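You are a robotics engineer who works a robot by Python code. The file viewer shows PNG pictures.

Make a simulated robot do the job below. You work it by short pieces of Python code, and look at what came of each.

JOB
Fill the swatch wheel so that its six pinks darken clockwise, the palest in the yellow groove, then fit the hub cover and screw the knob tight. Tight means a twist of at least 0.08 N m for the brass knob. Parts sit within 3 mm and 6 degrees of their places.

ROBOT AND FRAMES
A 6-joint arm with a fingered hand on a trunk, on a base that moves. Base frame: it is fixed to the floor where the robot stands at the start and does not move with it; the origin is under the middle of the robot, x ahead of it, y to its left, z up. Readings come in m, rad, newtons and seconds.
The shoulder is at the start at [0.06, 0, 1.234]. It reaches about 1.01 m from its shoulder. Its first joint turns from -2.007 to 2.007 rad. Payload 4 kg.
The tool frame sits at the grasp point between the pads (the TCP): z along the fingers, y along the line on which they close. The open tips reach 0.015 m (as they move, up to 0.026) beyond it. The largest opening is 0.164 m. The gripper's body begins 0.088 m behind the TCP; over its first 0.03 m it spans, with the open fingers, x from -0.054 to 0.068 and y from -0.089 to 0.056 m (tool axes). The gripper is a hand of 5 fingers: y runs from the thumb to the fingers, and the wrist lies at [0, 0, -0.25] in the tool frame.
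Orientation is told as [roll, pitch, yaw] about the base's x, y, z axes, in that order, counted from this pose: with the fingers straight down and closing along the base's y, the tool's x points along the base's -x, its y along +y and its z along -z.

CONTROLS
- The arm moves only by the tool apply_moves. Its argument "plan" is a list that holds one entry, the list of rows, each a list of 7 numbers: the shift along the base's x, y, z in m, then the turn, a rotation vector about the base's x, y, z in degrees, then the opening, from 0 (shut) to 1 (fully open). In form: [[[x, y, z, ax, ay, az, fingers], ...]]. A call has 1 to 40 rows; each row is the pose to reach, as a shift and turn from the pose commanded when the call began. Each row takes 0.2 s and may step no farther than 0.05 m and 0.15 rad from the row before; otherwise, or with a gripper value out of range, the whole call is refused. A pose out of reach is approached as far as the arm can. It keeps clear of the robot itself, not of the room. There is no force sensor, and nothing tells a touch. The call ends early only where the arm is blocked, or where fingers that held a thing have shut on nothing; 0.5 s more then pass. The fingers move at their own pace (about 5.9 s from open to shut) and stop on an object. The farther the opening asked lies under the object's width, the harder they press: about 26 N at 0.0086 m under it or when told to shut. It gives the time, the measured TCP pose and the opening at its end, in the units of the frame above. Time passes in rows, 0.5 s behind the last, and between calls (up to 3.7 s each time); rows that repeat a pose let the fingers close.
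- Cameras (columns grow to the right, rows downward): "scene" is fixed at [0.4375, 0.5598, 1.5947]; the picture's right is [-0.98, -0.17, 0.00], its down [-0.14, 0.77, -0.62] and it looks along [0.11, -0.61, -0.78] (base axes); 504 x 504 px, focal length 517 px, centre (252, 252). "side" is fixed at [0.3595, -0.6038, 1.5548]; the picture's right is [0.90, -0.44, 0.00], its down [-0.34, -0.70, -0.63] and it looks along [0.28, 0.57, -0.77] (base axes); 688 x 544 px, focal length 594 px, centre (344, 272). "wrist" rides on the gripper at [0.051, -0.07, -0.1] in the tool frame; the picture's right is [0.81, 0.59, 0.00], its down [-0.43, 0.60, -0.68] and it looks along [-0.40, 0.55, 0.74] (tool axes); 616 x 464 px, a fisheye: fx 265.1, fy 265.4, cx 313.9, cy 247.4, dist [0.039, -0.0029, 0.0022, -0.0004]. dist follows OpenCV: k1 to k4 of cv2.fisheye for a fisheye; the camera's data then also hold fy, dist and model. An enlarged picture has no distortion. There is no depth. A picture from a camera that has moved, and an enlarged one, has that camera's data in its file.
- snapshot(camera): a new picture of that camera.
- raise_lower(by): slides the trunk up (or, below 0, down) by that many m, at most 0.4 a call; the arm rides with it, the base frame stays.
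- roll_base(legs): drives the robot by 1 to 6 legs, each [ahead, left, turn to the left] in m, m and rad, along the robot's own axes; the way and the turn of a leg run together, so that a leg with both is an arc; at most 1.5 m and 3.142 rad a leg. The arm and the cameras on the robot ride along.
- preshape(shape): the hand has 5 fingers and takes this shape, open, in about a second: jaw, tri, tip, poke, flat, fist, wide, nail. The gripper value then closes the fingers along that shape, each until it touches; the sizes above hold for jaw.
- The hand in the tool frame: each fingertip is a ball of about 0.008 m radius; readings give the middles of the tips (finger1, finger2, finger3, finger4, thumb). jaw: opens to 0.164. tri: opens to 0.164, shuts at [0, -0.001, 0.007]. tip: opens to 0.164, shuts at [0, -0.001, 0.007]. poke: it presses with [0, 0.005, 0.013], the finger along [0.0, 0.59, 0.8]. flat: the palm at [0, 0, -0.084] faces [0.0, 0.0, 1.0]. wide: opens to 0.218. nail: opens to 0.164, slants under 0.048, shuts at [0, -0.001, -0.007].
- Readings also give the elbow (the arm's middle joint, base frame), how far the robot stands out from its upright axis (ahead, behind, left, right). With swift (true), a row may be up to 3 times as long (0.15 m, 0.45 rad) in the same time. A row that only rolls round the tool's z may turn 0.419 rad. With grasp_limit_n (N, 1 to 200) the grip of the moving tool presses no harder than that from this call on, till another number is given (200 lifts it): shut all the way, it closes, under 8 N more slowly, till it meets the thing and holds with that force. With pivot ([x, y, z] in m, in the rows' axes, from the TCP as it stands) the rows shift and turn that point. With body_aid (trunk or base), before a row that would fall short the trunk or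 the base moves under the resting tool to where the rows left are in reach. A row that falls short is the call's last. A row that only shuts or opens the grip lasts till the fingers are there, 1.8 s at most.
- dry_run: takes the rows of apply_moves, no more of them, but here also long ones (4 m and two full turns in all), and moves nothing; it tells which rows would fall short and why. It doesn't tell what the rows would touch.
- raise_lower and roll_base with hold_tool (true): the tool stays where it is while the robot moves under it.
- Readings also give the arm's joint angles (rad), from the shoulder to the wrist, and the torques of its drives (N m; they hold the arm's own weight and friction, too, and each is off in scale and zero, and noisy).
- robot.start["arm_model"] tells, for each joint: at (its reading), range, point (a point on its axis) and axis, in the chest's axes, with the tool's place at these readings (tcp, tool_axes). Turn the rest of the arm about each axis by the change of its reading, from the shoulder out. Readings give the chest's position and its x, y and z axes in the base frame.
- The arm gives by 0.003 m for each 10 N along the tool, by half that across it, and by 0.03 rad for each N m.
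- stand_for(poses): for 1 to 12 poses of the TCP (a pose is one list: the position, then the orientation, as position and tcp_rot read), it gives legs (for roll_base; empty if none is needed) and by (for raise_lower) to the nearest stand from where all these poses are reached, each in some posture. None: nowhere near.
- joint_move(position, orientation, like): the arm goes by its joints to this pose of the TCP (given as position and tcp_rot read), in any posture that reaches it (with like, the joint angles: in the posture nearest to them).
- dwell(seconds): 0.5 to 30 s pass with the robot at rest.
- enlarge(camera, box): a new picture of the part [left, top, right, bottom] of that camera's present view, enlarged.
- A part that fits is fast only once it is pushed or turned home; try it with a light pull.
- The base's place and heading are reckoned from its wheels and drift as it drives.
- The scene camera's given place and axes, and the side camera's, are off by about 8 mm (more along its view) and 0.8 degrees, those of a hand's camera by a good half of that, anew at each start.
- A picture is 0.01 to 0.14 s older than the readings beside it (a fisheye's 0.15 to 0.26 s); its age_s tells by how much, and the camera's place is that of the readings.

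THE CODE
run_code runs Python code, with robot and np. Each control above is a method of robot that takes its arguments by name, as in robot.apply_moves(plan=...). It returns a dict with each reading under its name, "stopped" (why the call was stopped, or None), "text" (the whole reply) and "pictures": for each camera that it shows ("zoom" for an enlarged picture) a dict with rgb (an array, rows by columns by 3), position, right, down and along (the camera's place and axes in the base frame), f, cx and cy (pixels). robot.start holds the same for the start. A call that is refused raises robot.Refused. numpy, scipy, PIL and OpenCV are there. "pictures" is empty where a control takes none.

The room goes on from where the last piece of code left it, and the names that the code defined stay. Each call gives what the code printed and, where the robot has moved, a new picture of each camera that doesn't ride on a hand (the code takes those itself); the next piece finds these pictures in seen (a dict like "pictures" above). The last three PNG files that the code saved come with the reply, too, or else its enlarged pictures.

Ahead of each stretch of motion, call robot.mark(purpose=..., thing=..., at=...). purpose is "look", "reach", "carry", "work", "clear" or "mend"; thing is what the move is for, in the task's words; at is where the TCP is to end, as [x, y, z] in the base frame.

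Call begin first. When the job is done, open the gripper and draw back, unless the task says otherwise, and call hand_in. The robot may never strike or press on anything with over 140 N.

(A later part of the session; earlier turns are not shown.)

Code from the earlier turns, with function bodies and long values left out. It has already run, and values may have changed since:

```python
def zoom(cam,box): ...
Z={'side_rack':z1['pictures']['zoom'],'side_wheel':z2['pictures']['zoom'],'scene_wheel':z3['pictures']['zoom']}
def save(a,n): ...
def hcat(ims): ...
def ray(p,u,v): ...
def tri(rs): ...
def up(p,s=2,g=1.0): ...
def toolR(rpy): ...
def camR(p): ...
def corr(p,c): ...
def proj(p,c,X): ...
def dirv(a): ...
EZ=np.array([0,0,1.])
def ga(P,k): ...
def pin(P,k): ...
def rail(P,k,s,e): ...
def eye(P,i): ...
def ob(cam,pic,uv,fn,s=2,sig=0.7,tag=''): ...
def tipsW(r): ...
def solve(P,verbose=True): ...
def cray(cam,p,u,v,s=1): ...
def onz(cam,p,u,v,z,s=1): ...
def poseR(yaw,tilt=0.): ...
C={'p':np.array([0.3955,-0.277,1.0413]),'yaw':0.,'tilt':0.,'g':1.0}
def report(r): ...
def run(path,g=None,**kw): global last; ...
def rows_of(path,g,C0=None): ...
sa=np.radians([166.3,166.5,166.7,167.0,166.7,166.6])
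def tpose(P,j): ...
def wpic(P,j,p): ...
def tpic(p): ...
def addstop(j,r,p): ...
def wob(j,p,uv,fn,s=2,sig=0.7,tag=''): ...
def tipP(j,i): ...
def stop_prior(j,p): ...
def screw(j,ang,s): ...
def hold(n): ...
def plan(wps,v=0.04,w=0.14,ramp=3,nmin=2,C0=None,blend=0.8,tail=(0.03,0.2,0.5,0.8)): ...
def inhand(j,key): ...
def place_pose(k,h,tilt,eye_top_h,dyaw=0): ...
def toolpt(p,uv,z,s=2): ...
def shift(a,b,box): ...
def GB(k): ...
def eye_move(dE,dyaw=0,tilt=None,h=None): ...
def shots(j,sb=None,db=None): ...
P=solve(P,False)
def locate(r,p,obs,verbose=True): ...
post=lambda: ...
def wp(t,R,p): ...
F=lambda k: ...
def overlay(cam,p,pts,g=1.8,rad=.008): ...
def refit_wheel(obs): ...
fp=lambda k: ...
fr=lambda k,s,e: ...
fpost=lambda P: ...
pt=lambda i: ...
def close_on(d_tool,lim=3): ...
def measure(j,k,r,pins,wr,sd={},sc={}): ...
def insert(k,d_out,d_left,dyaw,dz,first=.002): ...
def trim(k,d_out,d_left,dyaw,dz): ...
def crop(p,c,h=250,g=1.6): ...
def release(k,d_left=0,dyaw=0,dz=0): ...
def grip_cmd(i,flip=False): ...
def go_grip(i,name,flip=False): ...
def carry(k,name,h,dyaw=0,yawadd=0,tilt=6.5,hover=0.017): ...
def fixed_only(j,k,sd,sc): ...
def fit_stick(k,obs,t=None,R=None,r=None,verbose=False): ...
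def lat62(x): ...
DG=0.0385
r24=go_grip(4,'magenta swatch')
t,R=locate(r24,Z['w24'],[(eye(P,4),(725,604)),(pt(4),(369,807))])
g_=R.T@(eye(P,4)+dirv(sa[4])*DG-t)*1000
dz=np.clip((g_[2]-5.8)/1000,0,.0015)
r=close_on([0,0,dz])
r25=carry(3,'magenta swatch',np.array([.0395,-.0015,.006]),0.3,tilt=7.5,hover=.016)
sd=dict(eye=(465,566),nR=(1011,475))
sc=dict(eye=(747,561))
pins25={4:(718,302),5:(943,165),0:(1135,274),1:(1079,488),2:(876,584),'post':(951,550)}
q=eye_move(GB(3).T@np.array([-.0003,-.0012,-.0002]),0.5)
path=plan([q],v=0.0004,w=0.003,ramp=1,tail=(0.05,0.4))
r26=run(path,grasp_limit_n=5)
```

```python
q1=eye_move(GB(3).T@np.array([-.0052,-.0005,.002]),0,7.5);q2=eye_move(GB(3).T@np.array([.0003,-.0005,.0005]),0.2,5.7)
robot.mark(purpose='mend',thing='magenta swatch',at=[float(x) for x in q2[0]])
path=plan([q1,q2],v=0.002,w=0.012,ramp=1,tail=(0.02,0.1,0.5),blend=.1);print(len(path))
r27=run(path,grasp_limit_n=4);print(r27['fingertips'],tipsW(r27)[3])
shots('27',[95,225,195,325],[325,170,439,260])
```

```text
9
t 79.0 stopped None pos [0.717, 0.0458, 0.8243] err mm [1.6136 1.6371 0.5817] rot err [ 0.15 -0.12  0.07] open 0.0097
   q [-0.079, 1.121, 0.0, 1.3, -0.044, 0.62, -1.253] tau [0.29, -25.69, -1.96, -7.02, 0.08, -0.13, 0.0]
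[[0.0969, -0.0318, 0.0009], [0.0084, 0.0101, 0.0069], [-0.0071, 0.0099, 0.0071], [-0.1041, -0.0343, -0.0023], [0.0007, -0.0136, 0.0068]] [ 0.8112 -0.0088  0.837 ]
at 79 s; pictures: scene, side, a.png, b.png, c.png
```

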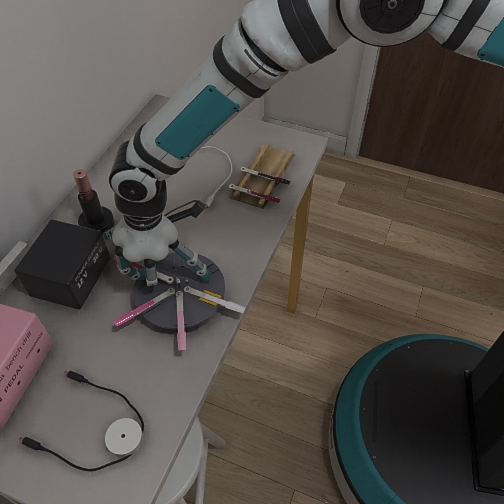

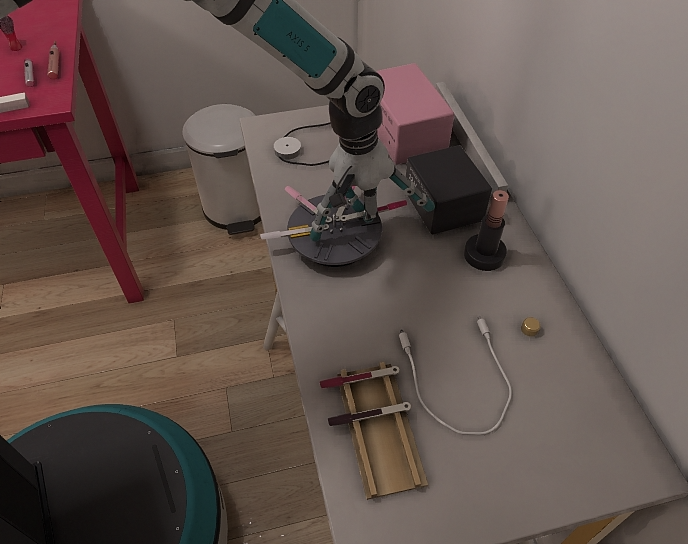

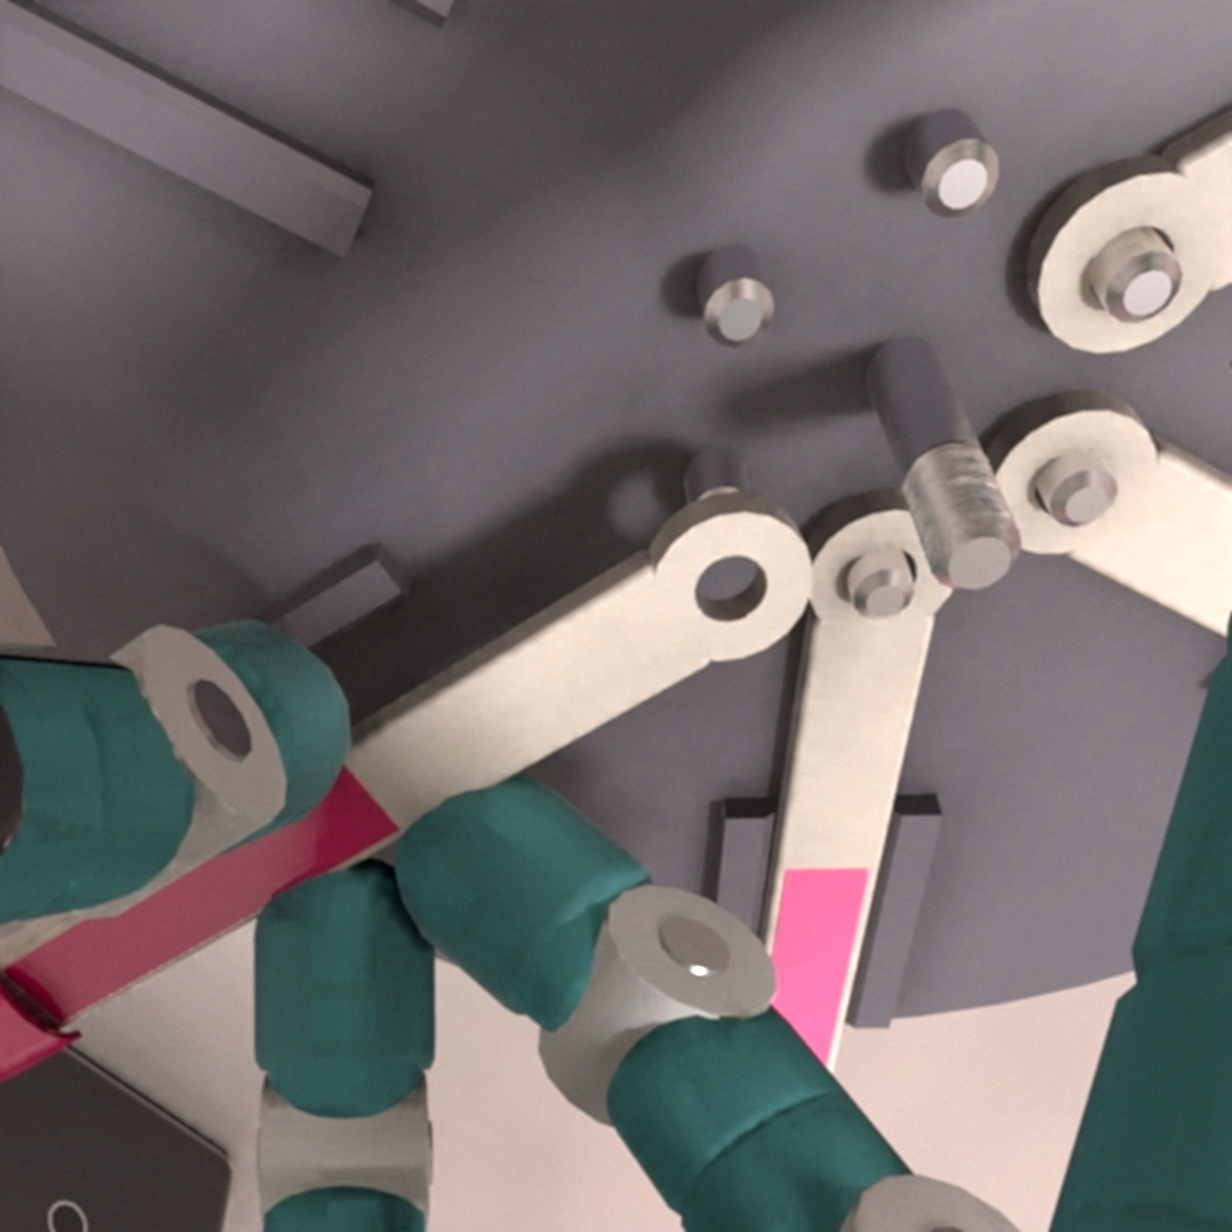

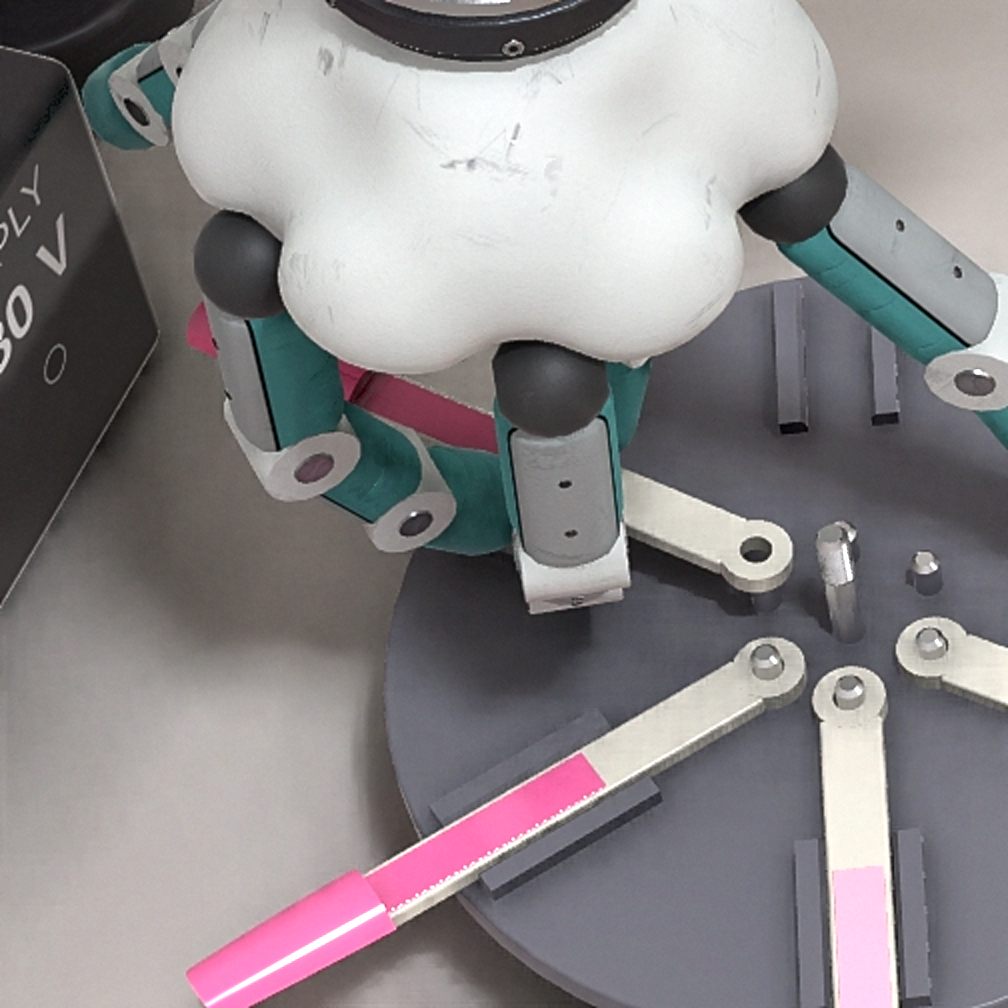

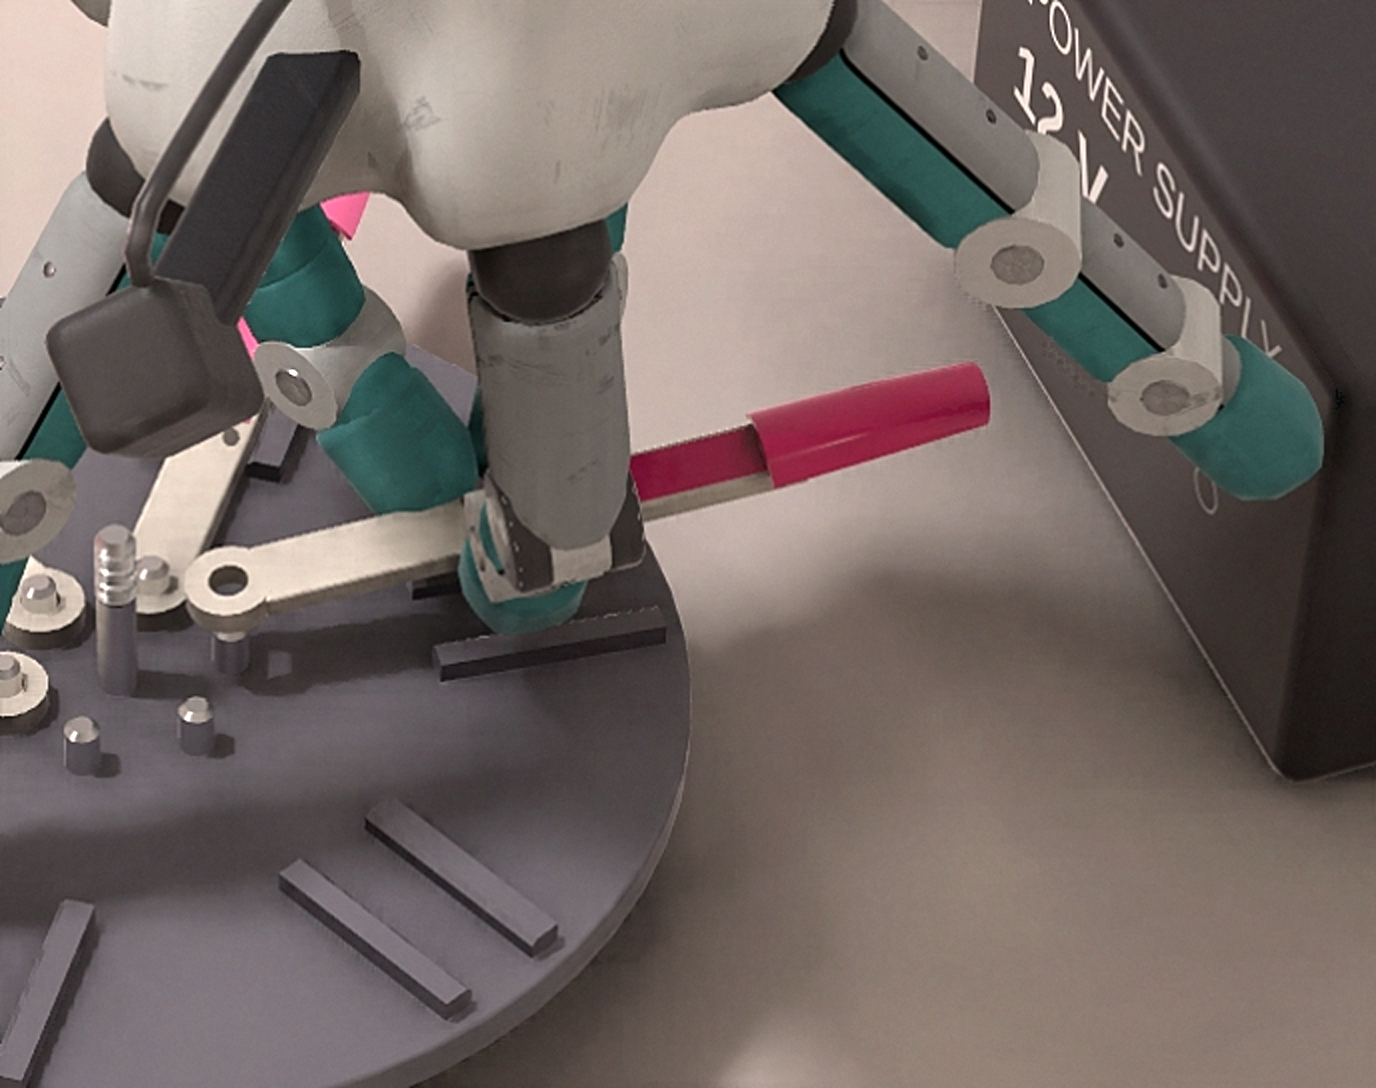

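```python
sd=dict(eye=(228,579),nR=(775,487));sc=dict(eye=(755,549))
x,H=measure('27',3,r27,{4:(741,318),5:(962,185),0:(1148,293),1:(1085,504),2:(885,597),'post':(980,562)},dict(eye=(731,588),pR=(344,766),pL=(398,828),nL=(81,1036)),sd,sc)
def auto_insert(k,x,dz,first=.002):
    print('corr',-x[0],-x[1],-np.degrees(x[5]))
    assert np.hypot(x[0],x[1])<.004 and abs(x[5])<.05
    return insert(k,-x[0],-x[1],-np.degrees(x[5]),dz,first)
```

```text
locate res 1.1 true-cmd [0.3197 3.4787 1.0015] true-read [-1.2939  1.8416  0.4197]
res 1.7 eye (out,left,up) mm [-0.12  0.45 16.87] +- [0.13 0.19 0.25] roll,pitch,yaw [ 1.56 -5.21  0.56] at62 [61.8   1.04 20.52] lag [0.76 0.03 0.86]
in hand [39.8243 -2.115   6.0104] [-8.171  -2.507   6.5531]
tips [[-56.9, -30.2, 16.0], [31.0, 13.2, 19.2], [46.5, 13.3, 20.6], [142.7, -29.4, 39.7], [39.1, -10.4, 20.0]]
at 79 s; pictures: none, as the robot has not moved
```

```python
robot.mark(purpose='carry',thing='magenta swatch',at=[float(v) for v in C['p']-EZ*.0072])
r28=auto_insert(3,x,.0072);print(r28['fingertips'])
shots('28',[95,225,195,325],[325,170,439,260])
```

```text
corr 0.00011786830682771786 -0.0004522048397640158 -0.5617448784600925
t 80.5 stopped None pos [0.7156, 0.0443, 0.8159] err mm [ 0.2586  0.9827 -0.6183] rot err [ 0.07 -0.22  0.05] open 0.0097
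   q [-0.075, 1.136, 0.0, 1.292, -0.045, 0.614, -1.244] tau [0.21, -24.98, -1.95, -7.08, 0.01, -0.09, 0.02]
[[0.0969, -0.0318, 0.0009], [0.0084, 0.0101, 0.0069], [-0.0071, 0.0099, 0.0071], [-0.1041, -0.0343, -0.0023], [0.0007, -0.0136, 0.0068]]
at 81 s; pictures: scene, side, a.png, b.png, c.png
```

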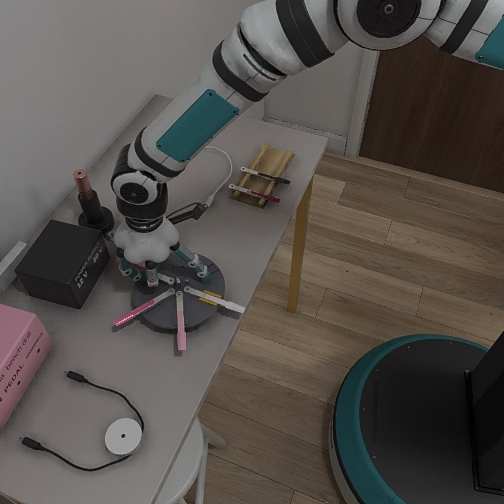

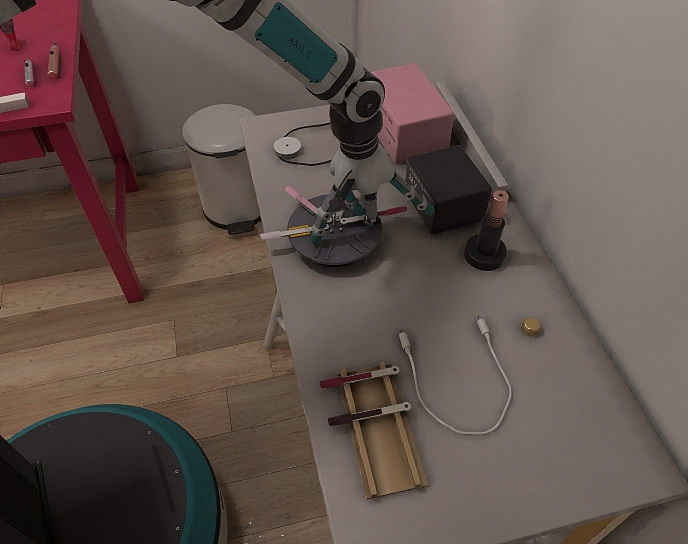

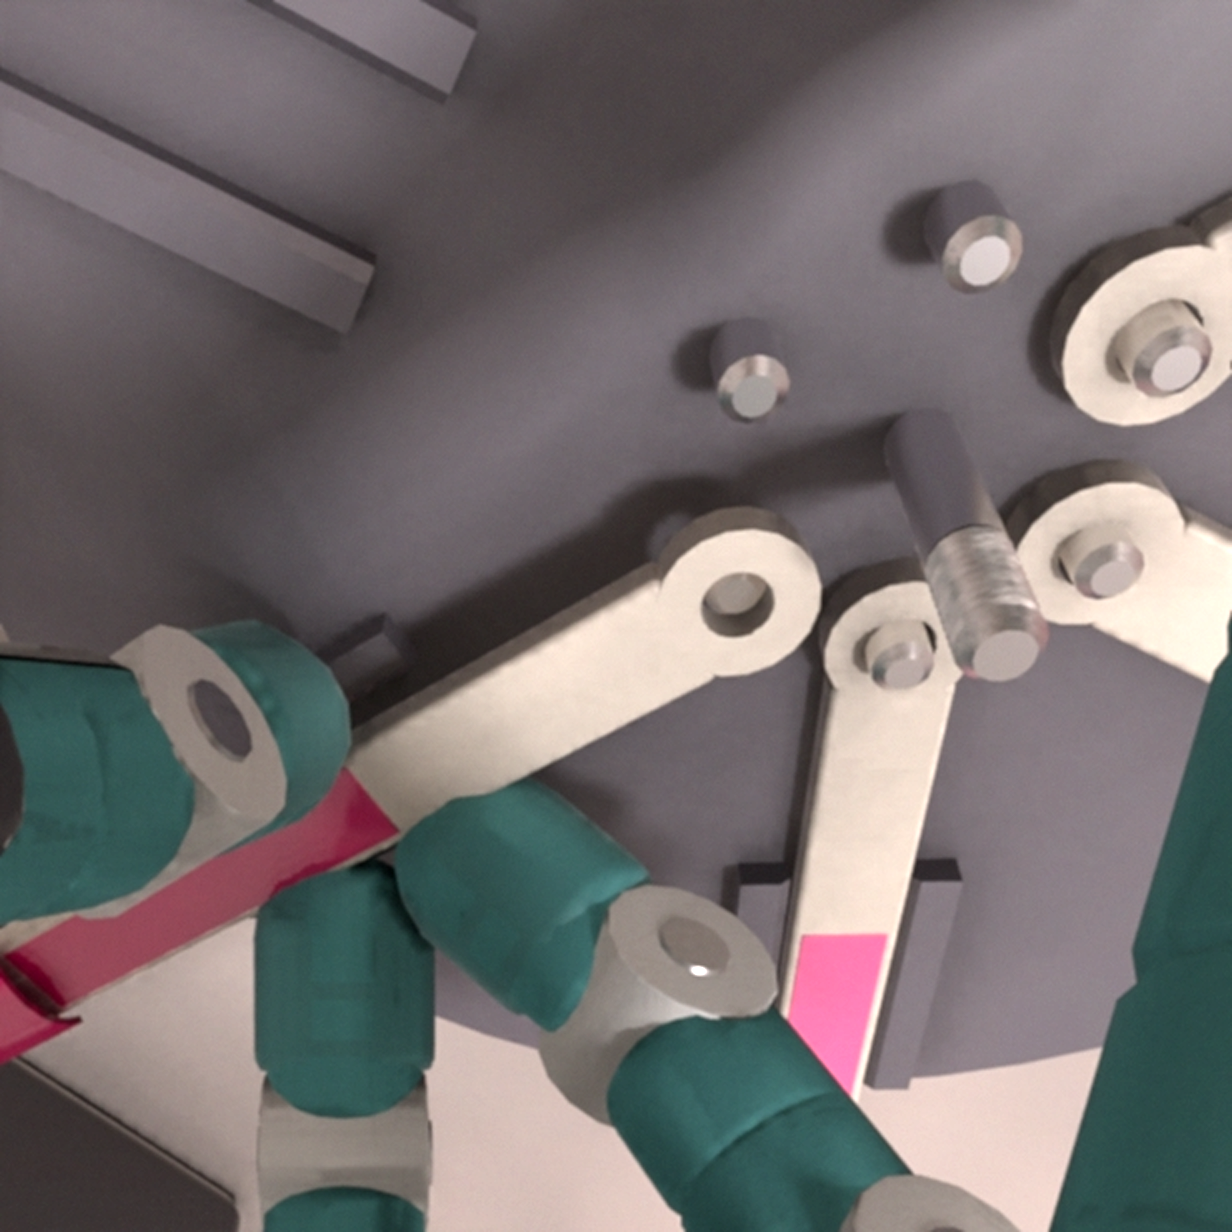

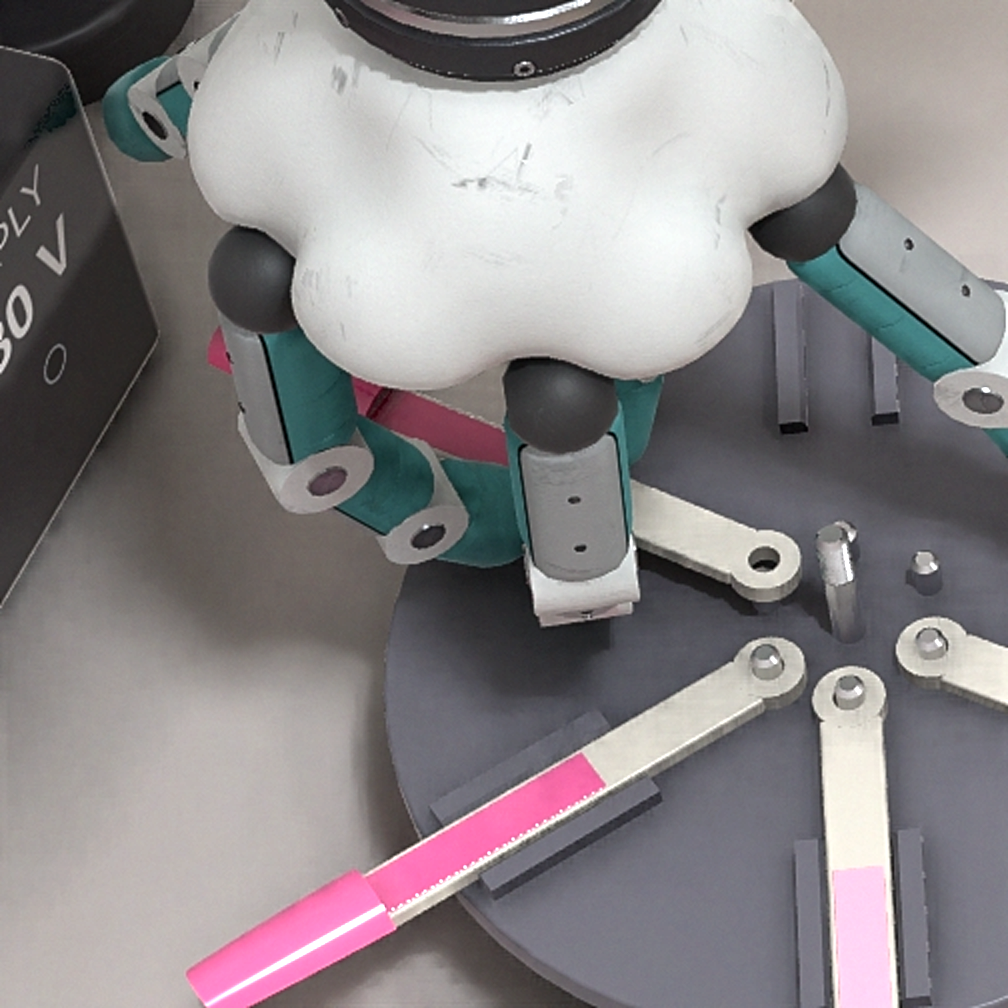

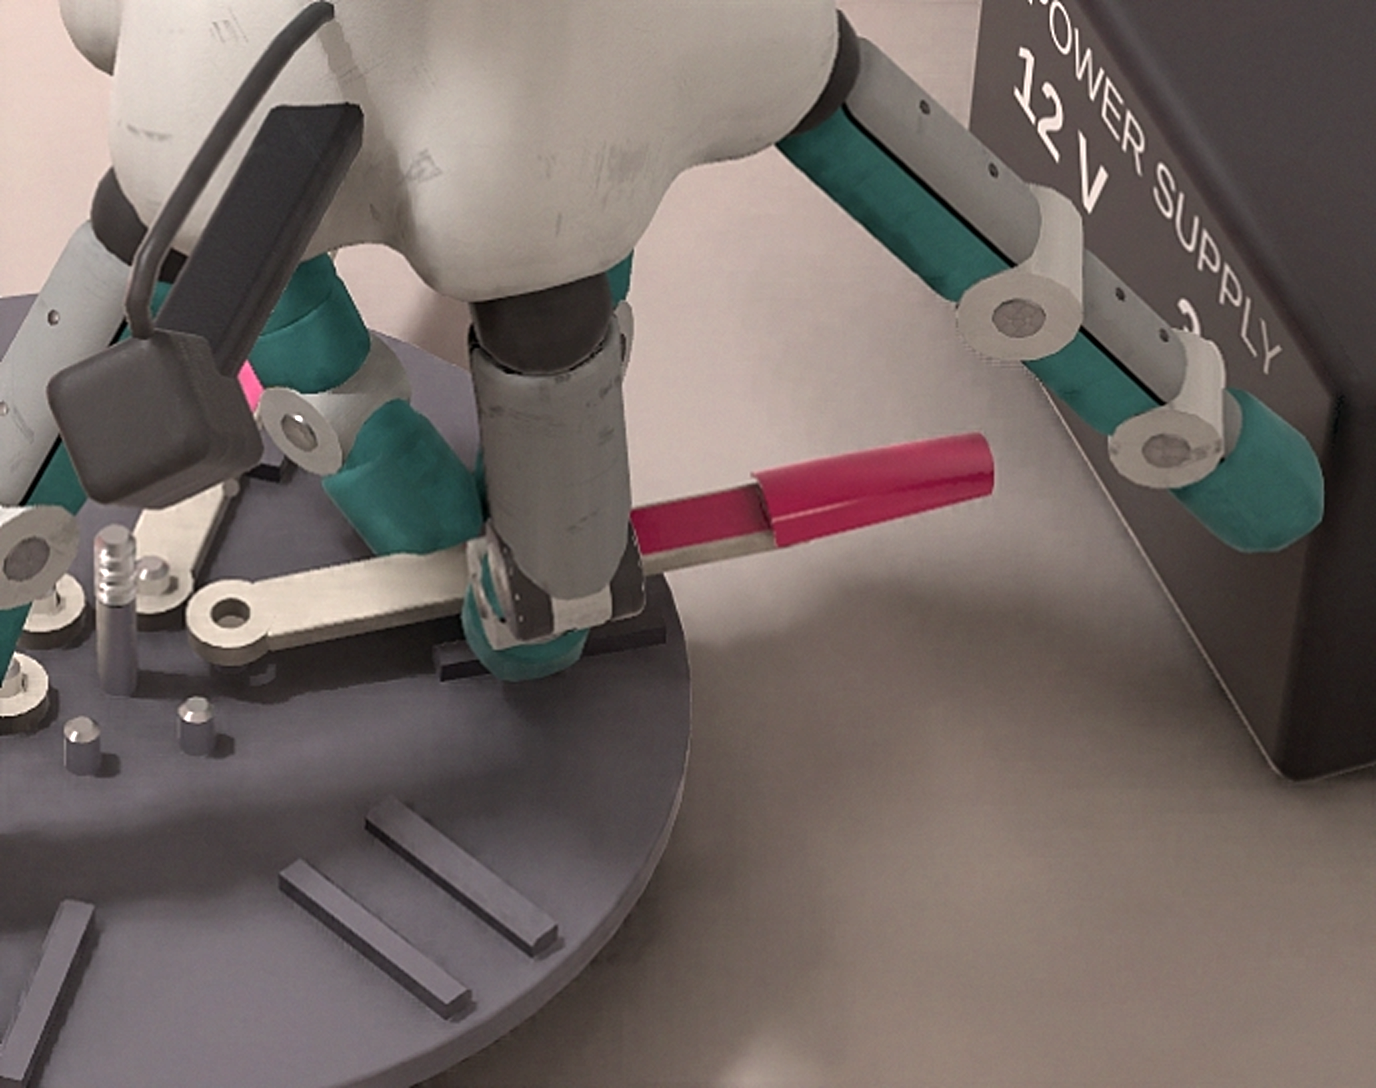

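```python
sd=dict(eye=(230,613),nR=(779,547));sc=dict(eye=(763,559))
x,H=measure('28',3,r28,{4:(755,396),5:(985,260),0:(1176,369),1:(1112,577),2:(902,669),3:(735,591),'post':(1006,654)},dict(eye=(738,604),pR=(346,767),pL=(400,830),nL=(81,1020)),sd,sc)
```

```text
locate res 1.5 true-cmd [-0.9544  1.8493  0.5298] true-read [-1.213   0.8666  1.1481]
res 1.0 eye (out,left,up) mm [-0.17 -1.23 11.48] +- [0.13 0.19 0.25] roll,pitch,yaw [ 1.06 -2.56 -0.67] at62 [61.85 -1.94 12.24] lag [-0.1  -0.09  0.35]
in hand [39.7947 -1.5015  4.2372] [-8.114  -2.5151  7.0169]
tips [[-57.0, -32.0, 8.9], [31.2, 10.7, 12.1], [46.7, 10.6, 13.5], [142.6, -32.8, 32.6], [39.1, -13.0, 12.9]]
at 81 s; pictures: none, as the robot has not moved
```

```python
r29=trim(3,.0001,.0011,0.55,.0003)
shots('29',[95,225,195,325],[325,170,439,260])
```

```text
t 81.2 stopped None pos [0.715, 0.0448, 0.8168] err mm [-0.7472  0.0614  0.5817] rot err [ 0.11 -0.05  0.02] open 0.0097
   q [-0.079, 1.136, 0.0, 1.292, -0.045, 0.616, -1.251] tau [0.61, -24.68, -1.92, -7.28, 0.1, 0.02, 0.0]
at 81 s; pictures: scene, side, a.png, b.png, c.png
```

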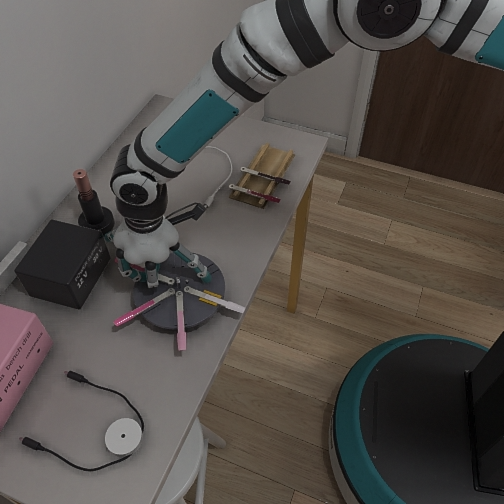

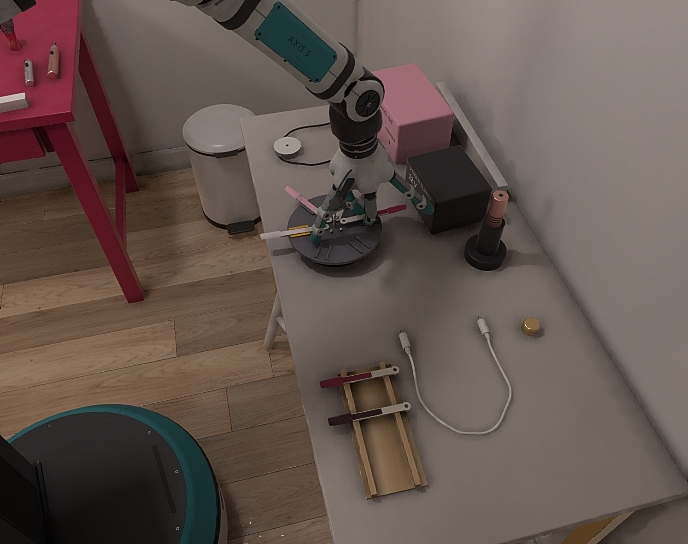

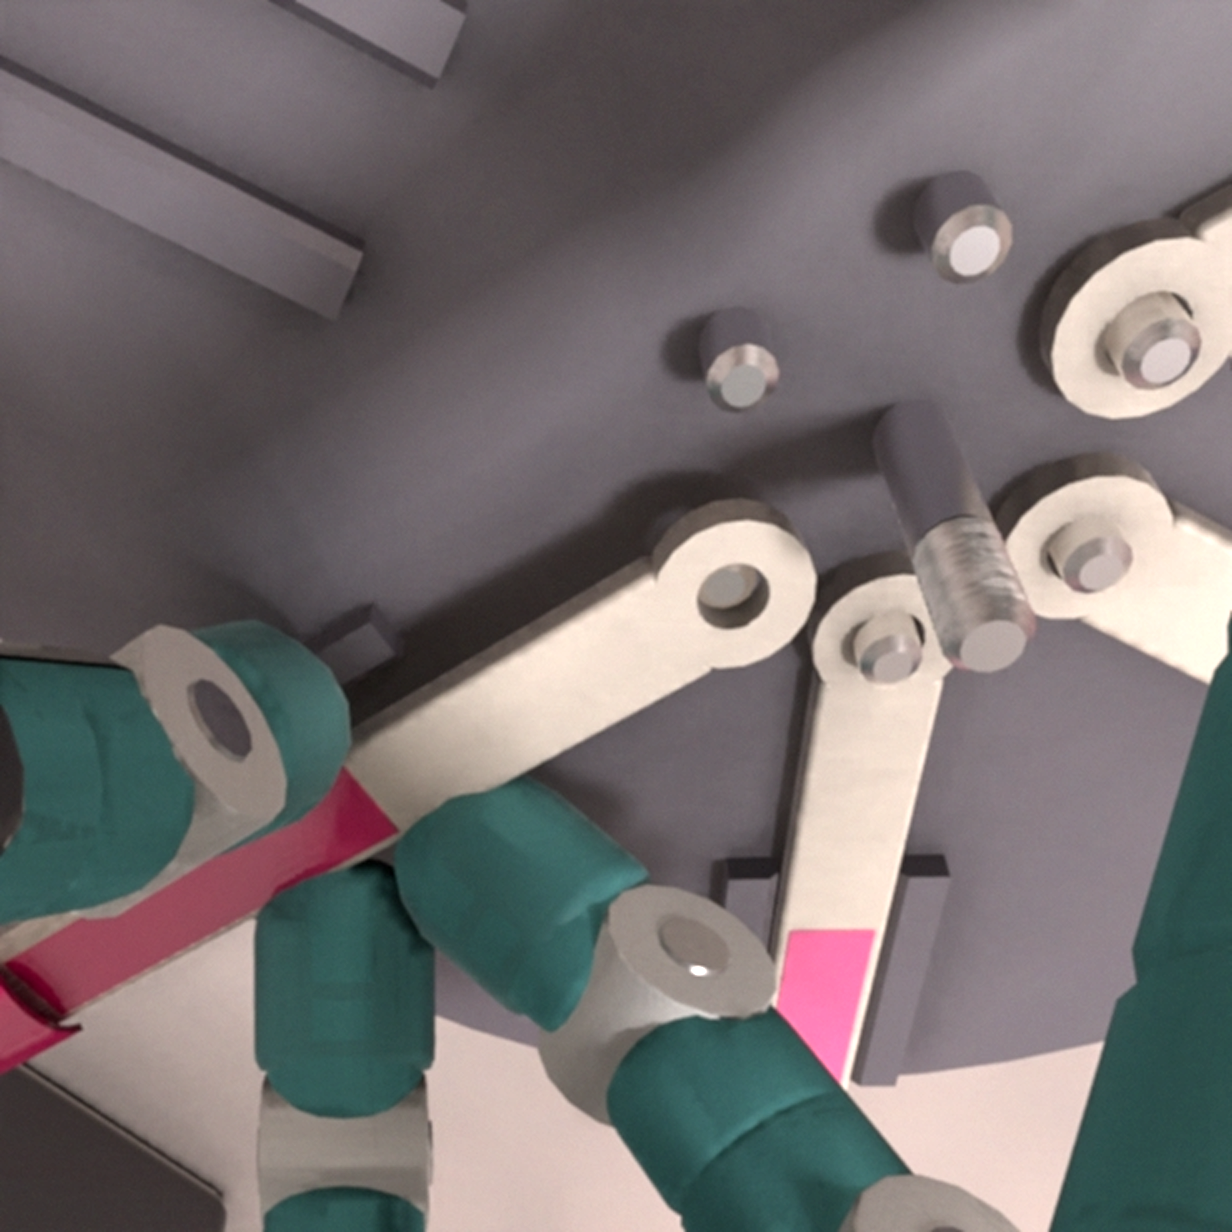

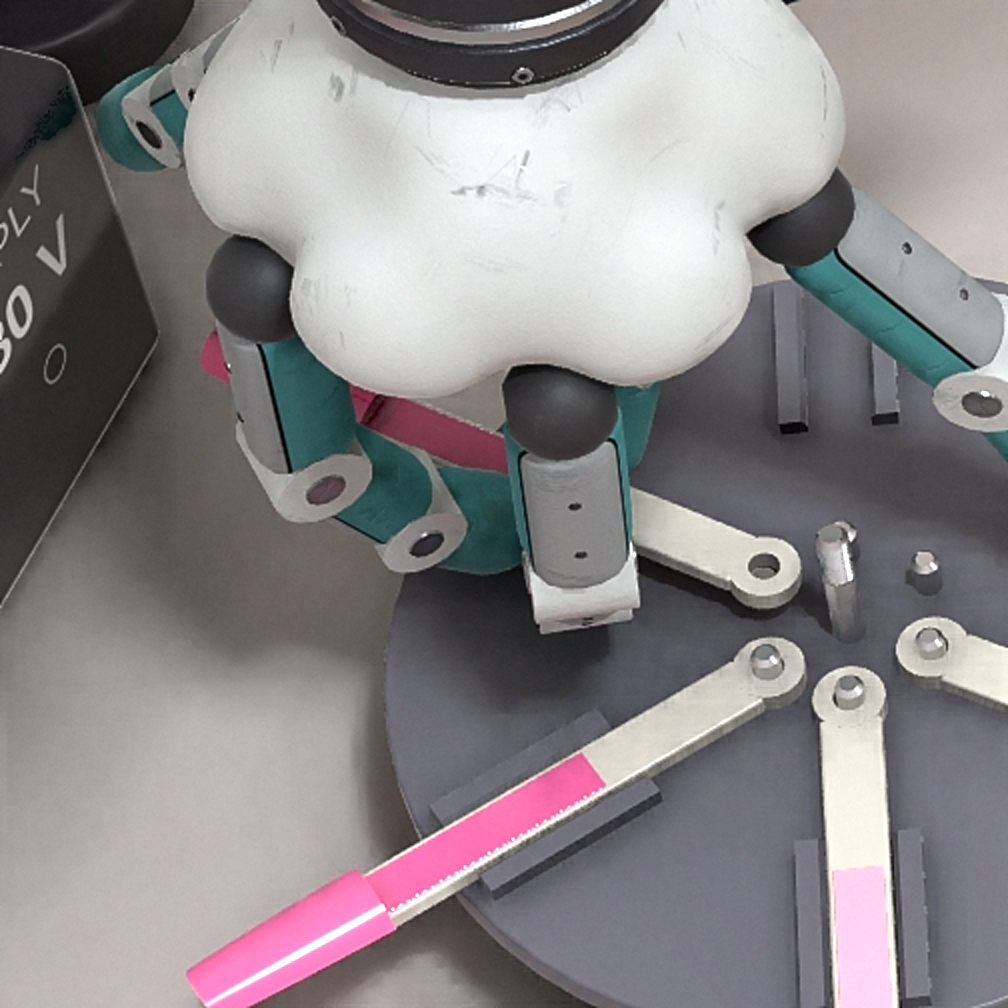

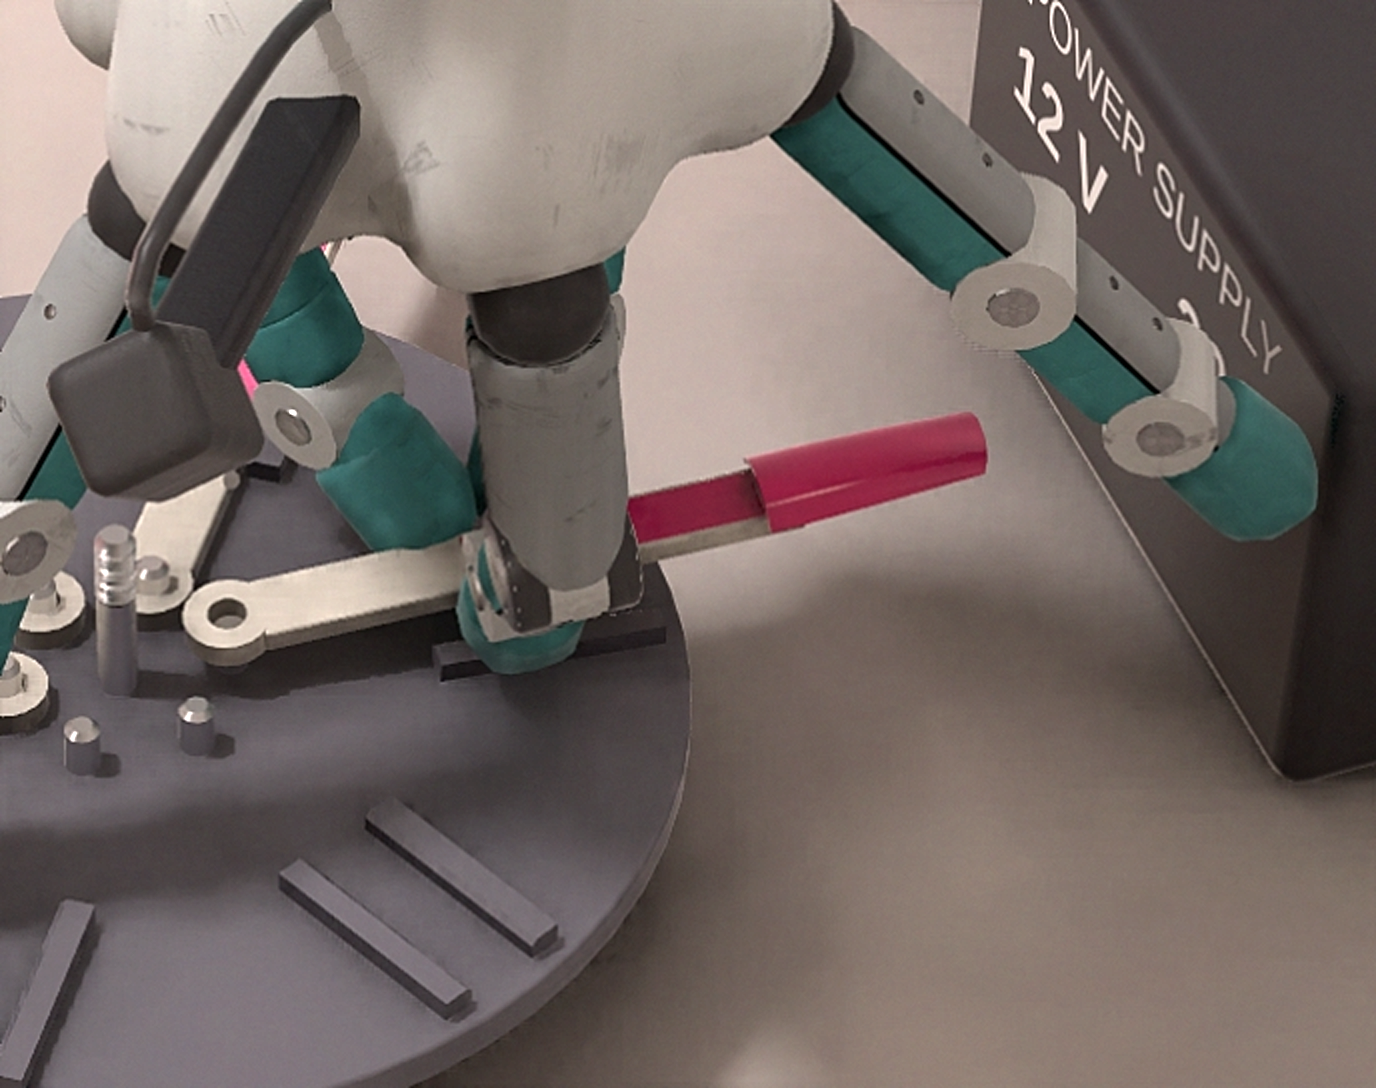

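```python
sd=dict(eye=(227,614),nR=(772,533));sc=dict(eye=(763,566))
x,H=measure('29',3,r29,{4:(744,385),5:(975,250),0:(1166,361),1:(1100,570),2:(890,664),3:(726,584),'post':(993,645)},dict(eye=(733,596),pR=(345,767),pL=(399,829),nL=(82,1028)),sd,sc)
```

```text
locate res 0.9 true-cmd [-1.4731  1.9012  0.9964] true-read [-0.7259  1.8398  0.4146]
res 1.1 eye (out,left,up) mm [-0.53 -0.4  10.55] +- [0.13 0.19 0.25] roll,pitch,yaw [ 1.1  -3.72  0.39] at62 [61.47  0.02 12.59] lag [ 0.05 -0.11  0.46]
in hand [39.685  -1.7561  5.3138] [-8.2816 -2.3294  7.0096]
tips [[-57.3, -31.5, 9.1], [30.5, 12.0, 12.1], [46.0, 12.1, 13.5], [142.3, -30.4, 32.4], [38.6, -11.5, 12.9]]
at 81 s; pictures: none, as the robot has not moved
```

```python
q=eye_move(GB(3).T@np.array([.0005,.0003,-.0003]),-0.3);q=np.r_[q[0],q[1],q[2]]
r30=run(np.array([q,q,q]),[0,0,0.105]);print(r30['fingertips'],tipsW(r30)[3])
shots('30',[95,225,195,325],[325,170,439,260])
```

```text
t 83.1 stopped None pos [0.7161, 0.0448, 0.8157] err mm [-0.168   0.0811 -0.2183] rot err [ 0.02  0.08 -0.27] open 0.0164
   q [-0.077, 1.14, 0.0, 1.288, -0.047, 0.618, -1.241] tau [0.0, -25.14, -1.95, -7.3, -0.02, 0.04, 0.05]
[[0.0976, -0.0306, 0.0002], [0.0122, 0.0147, 0.0076], [-0.0091, 0.0132, 0.0063], [-0.1041, -0.0343, -0.0023], [0.0004, -0.0159, 0.0067]] [ 0.8097 -0.0109  0.8282]
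at 83 s; pictures: scene, side, a.png, b.png, c.png
```

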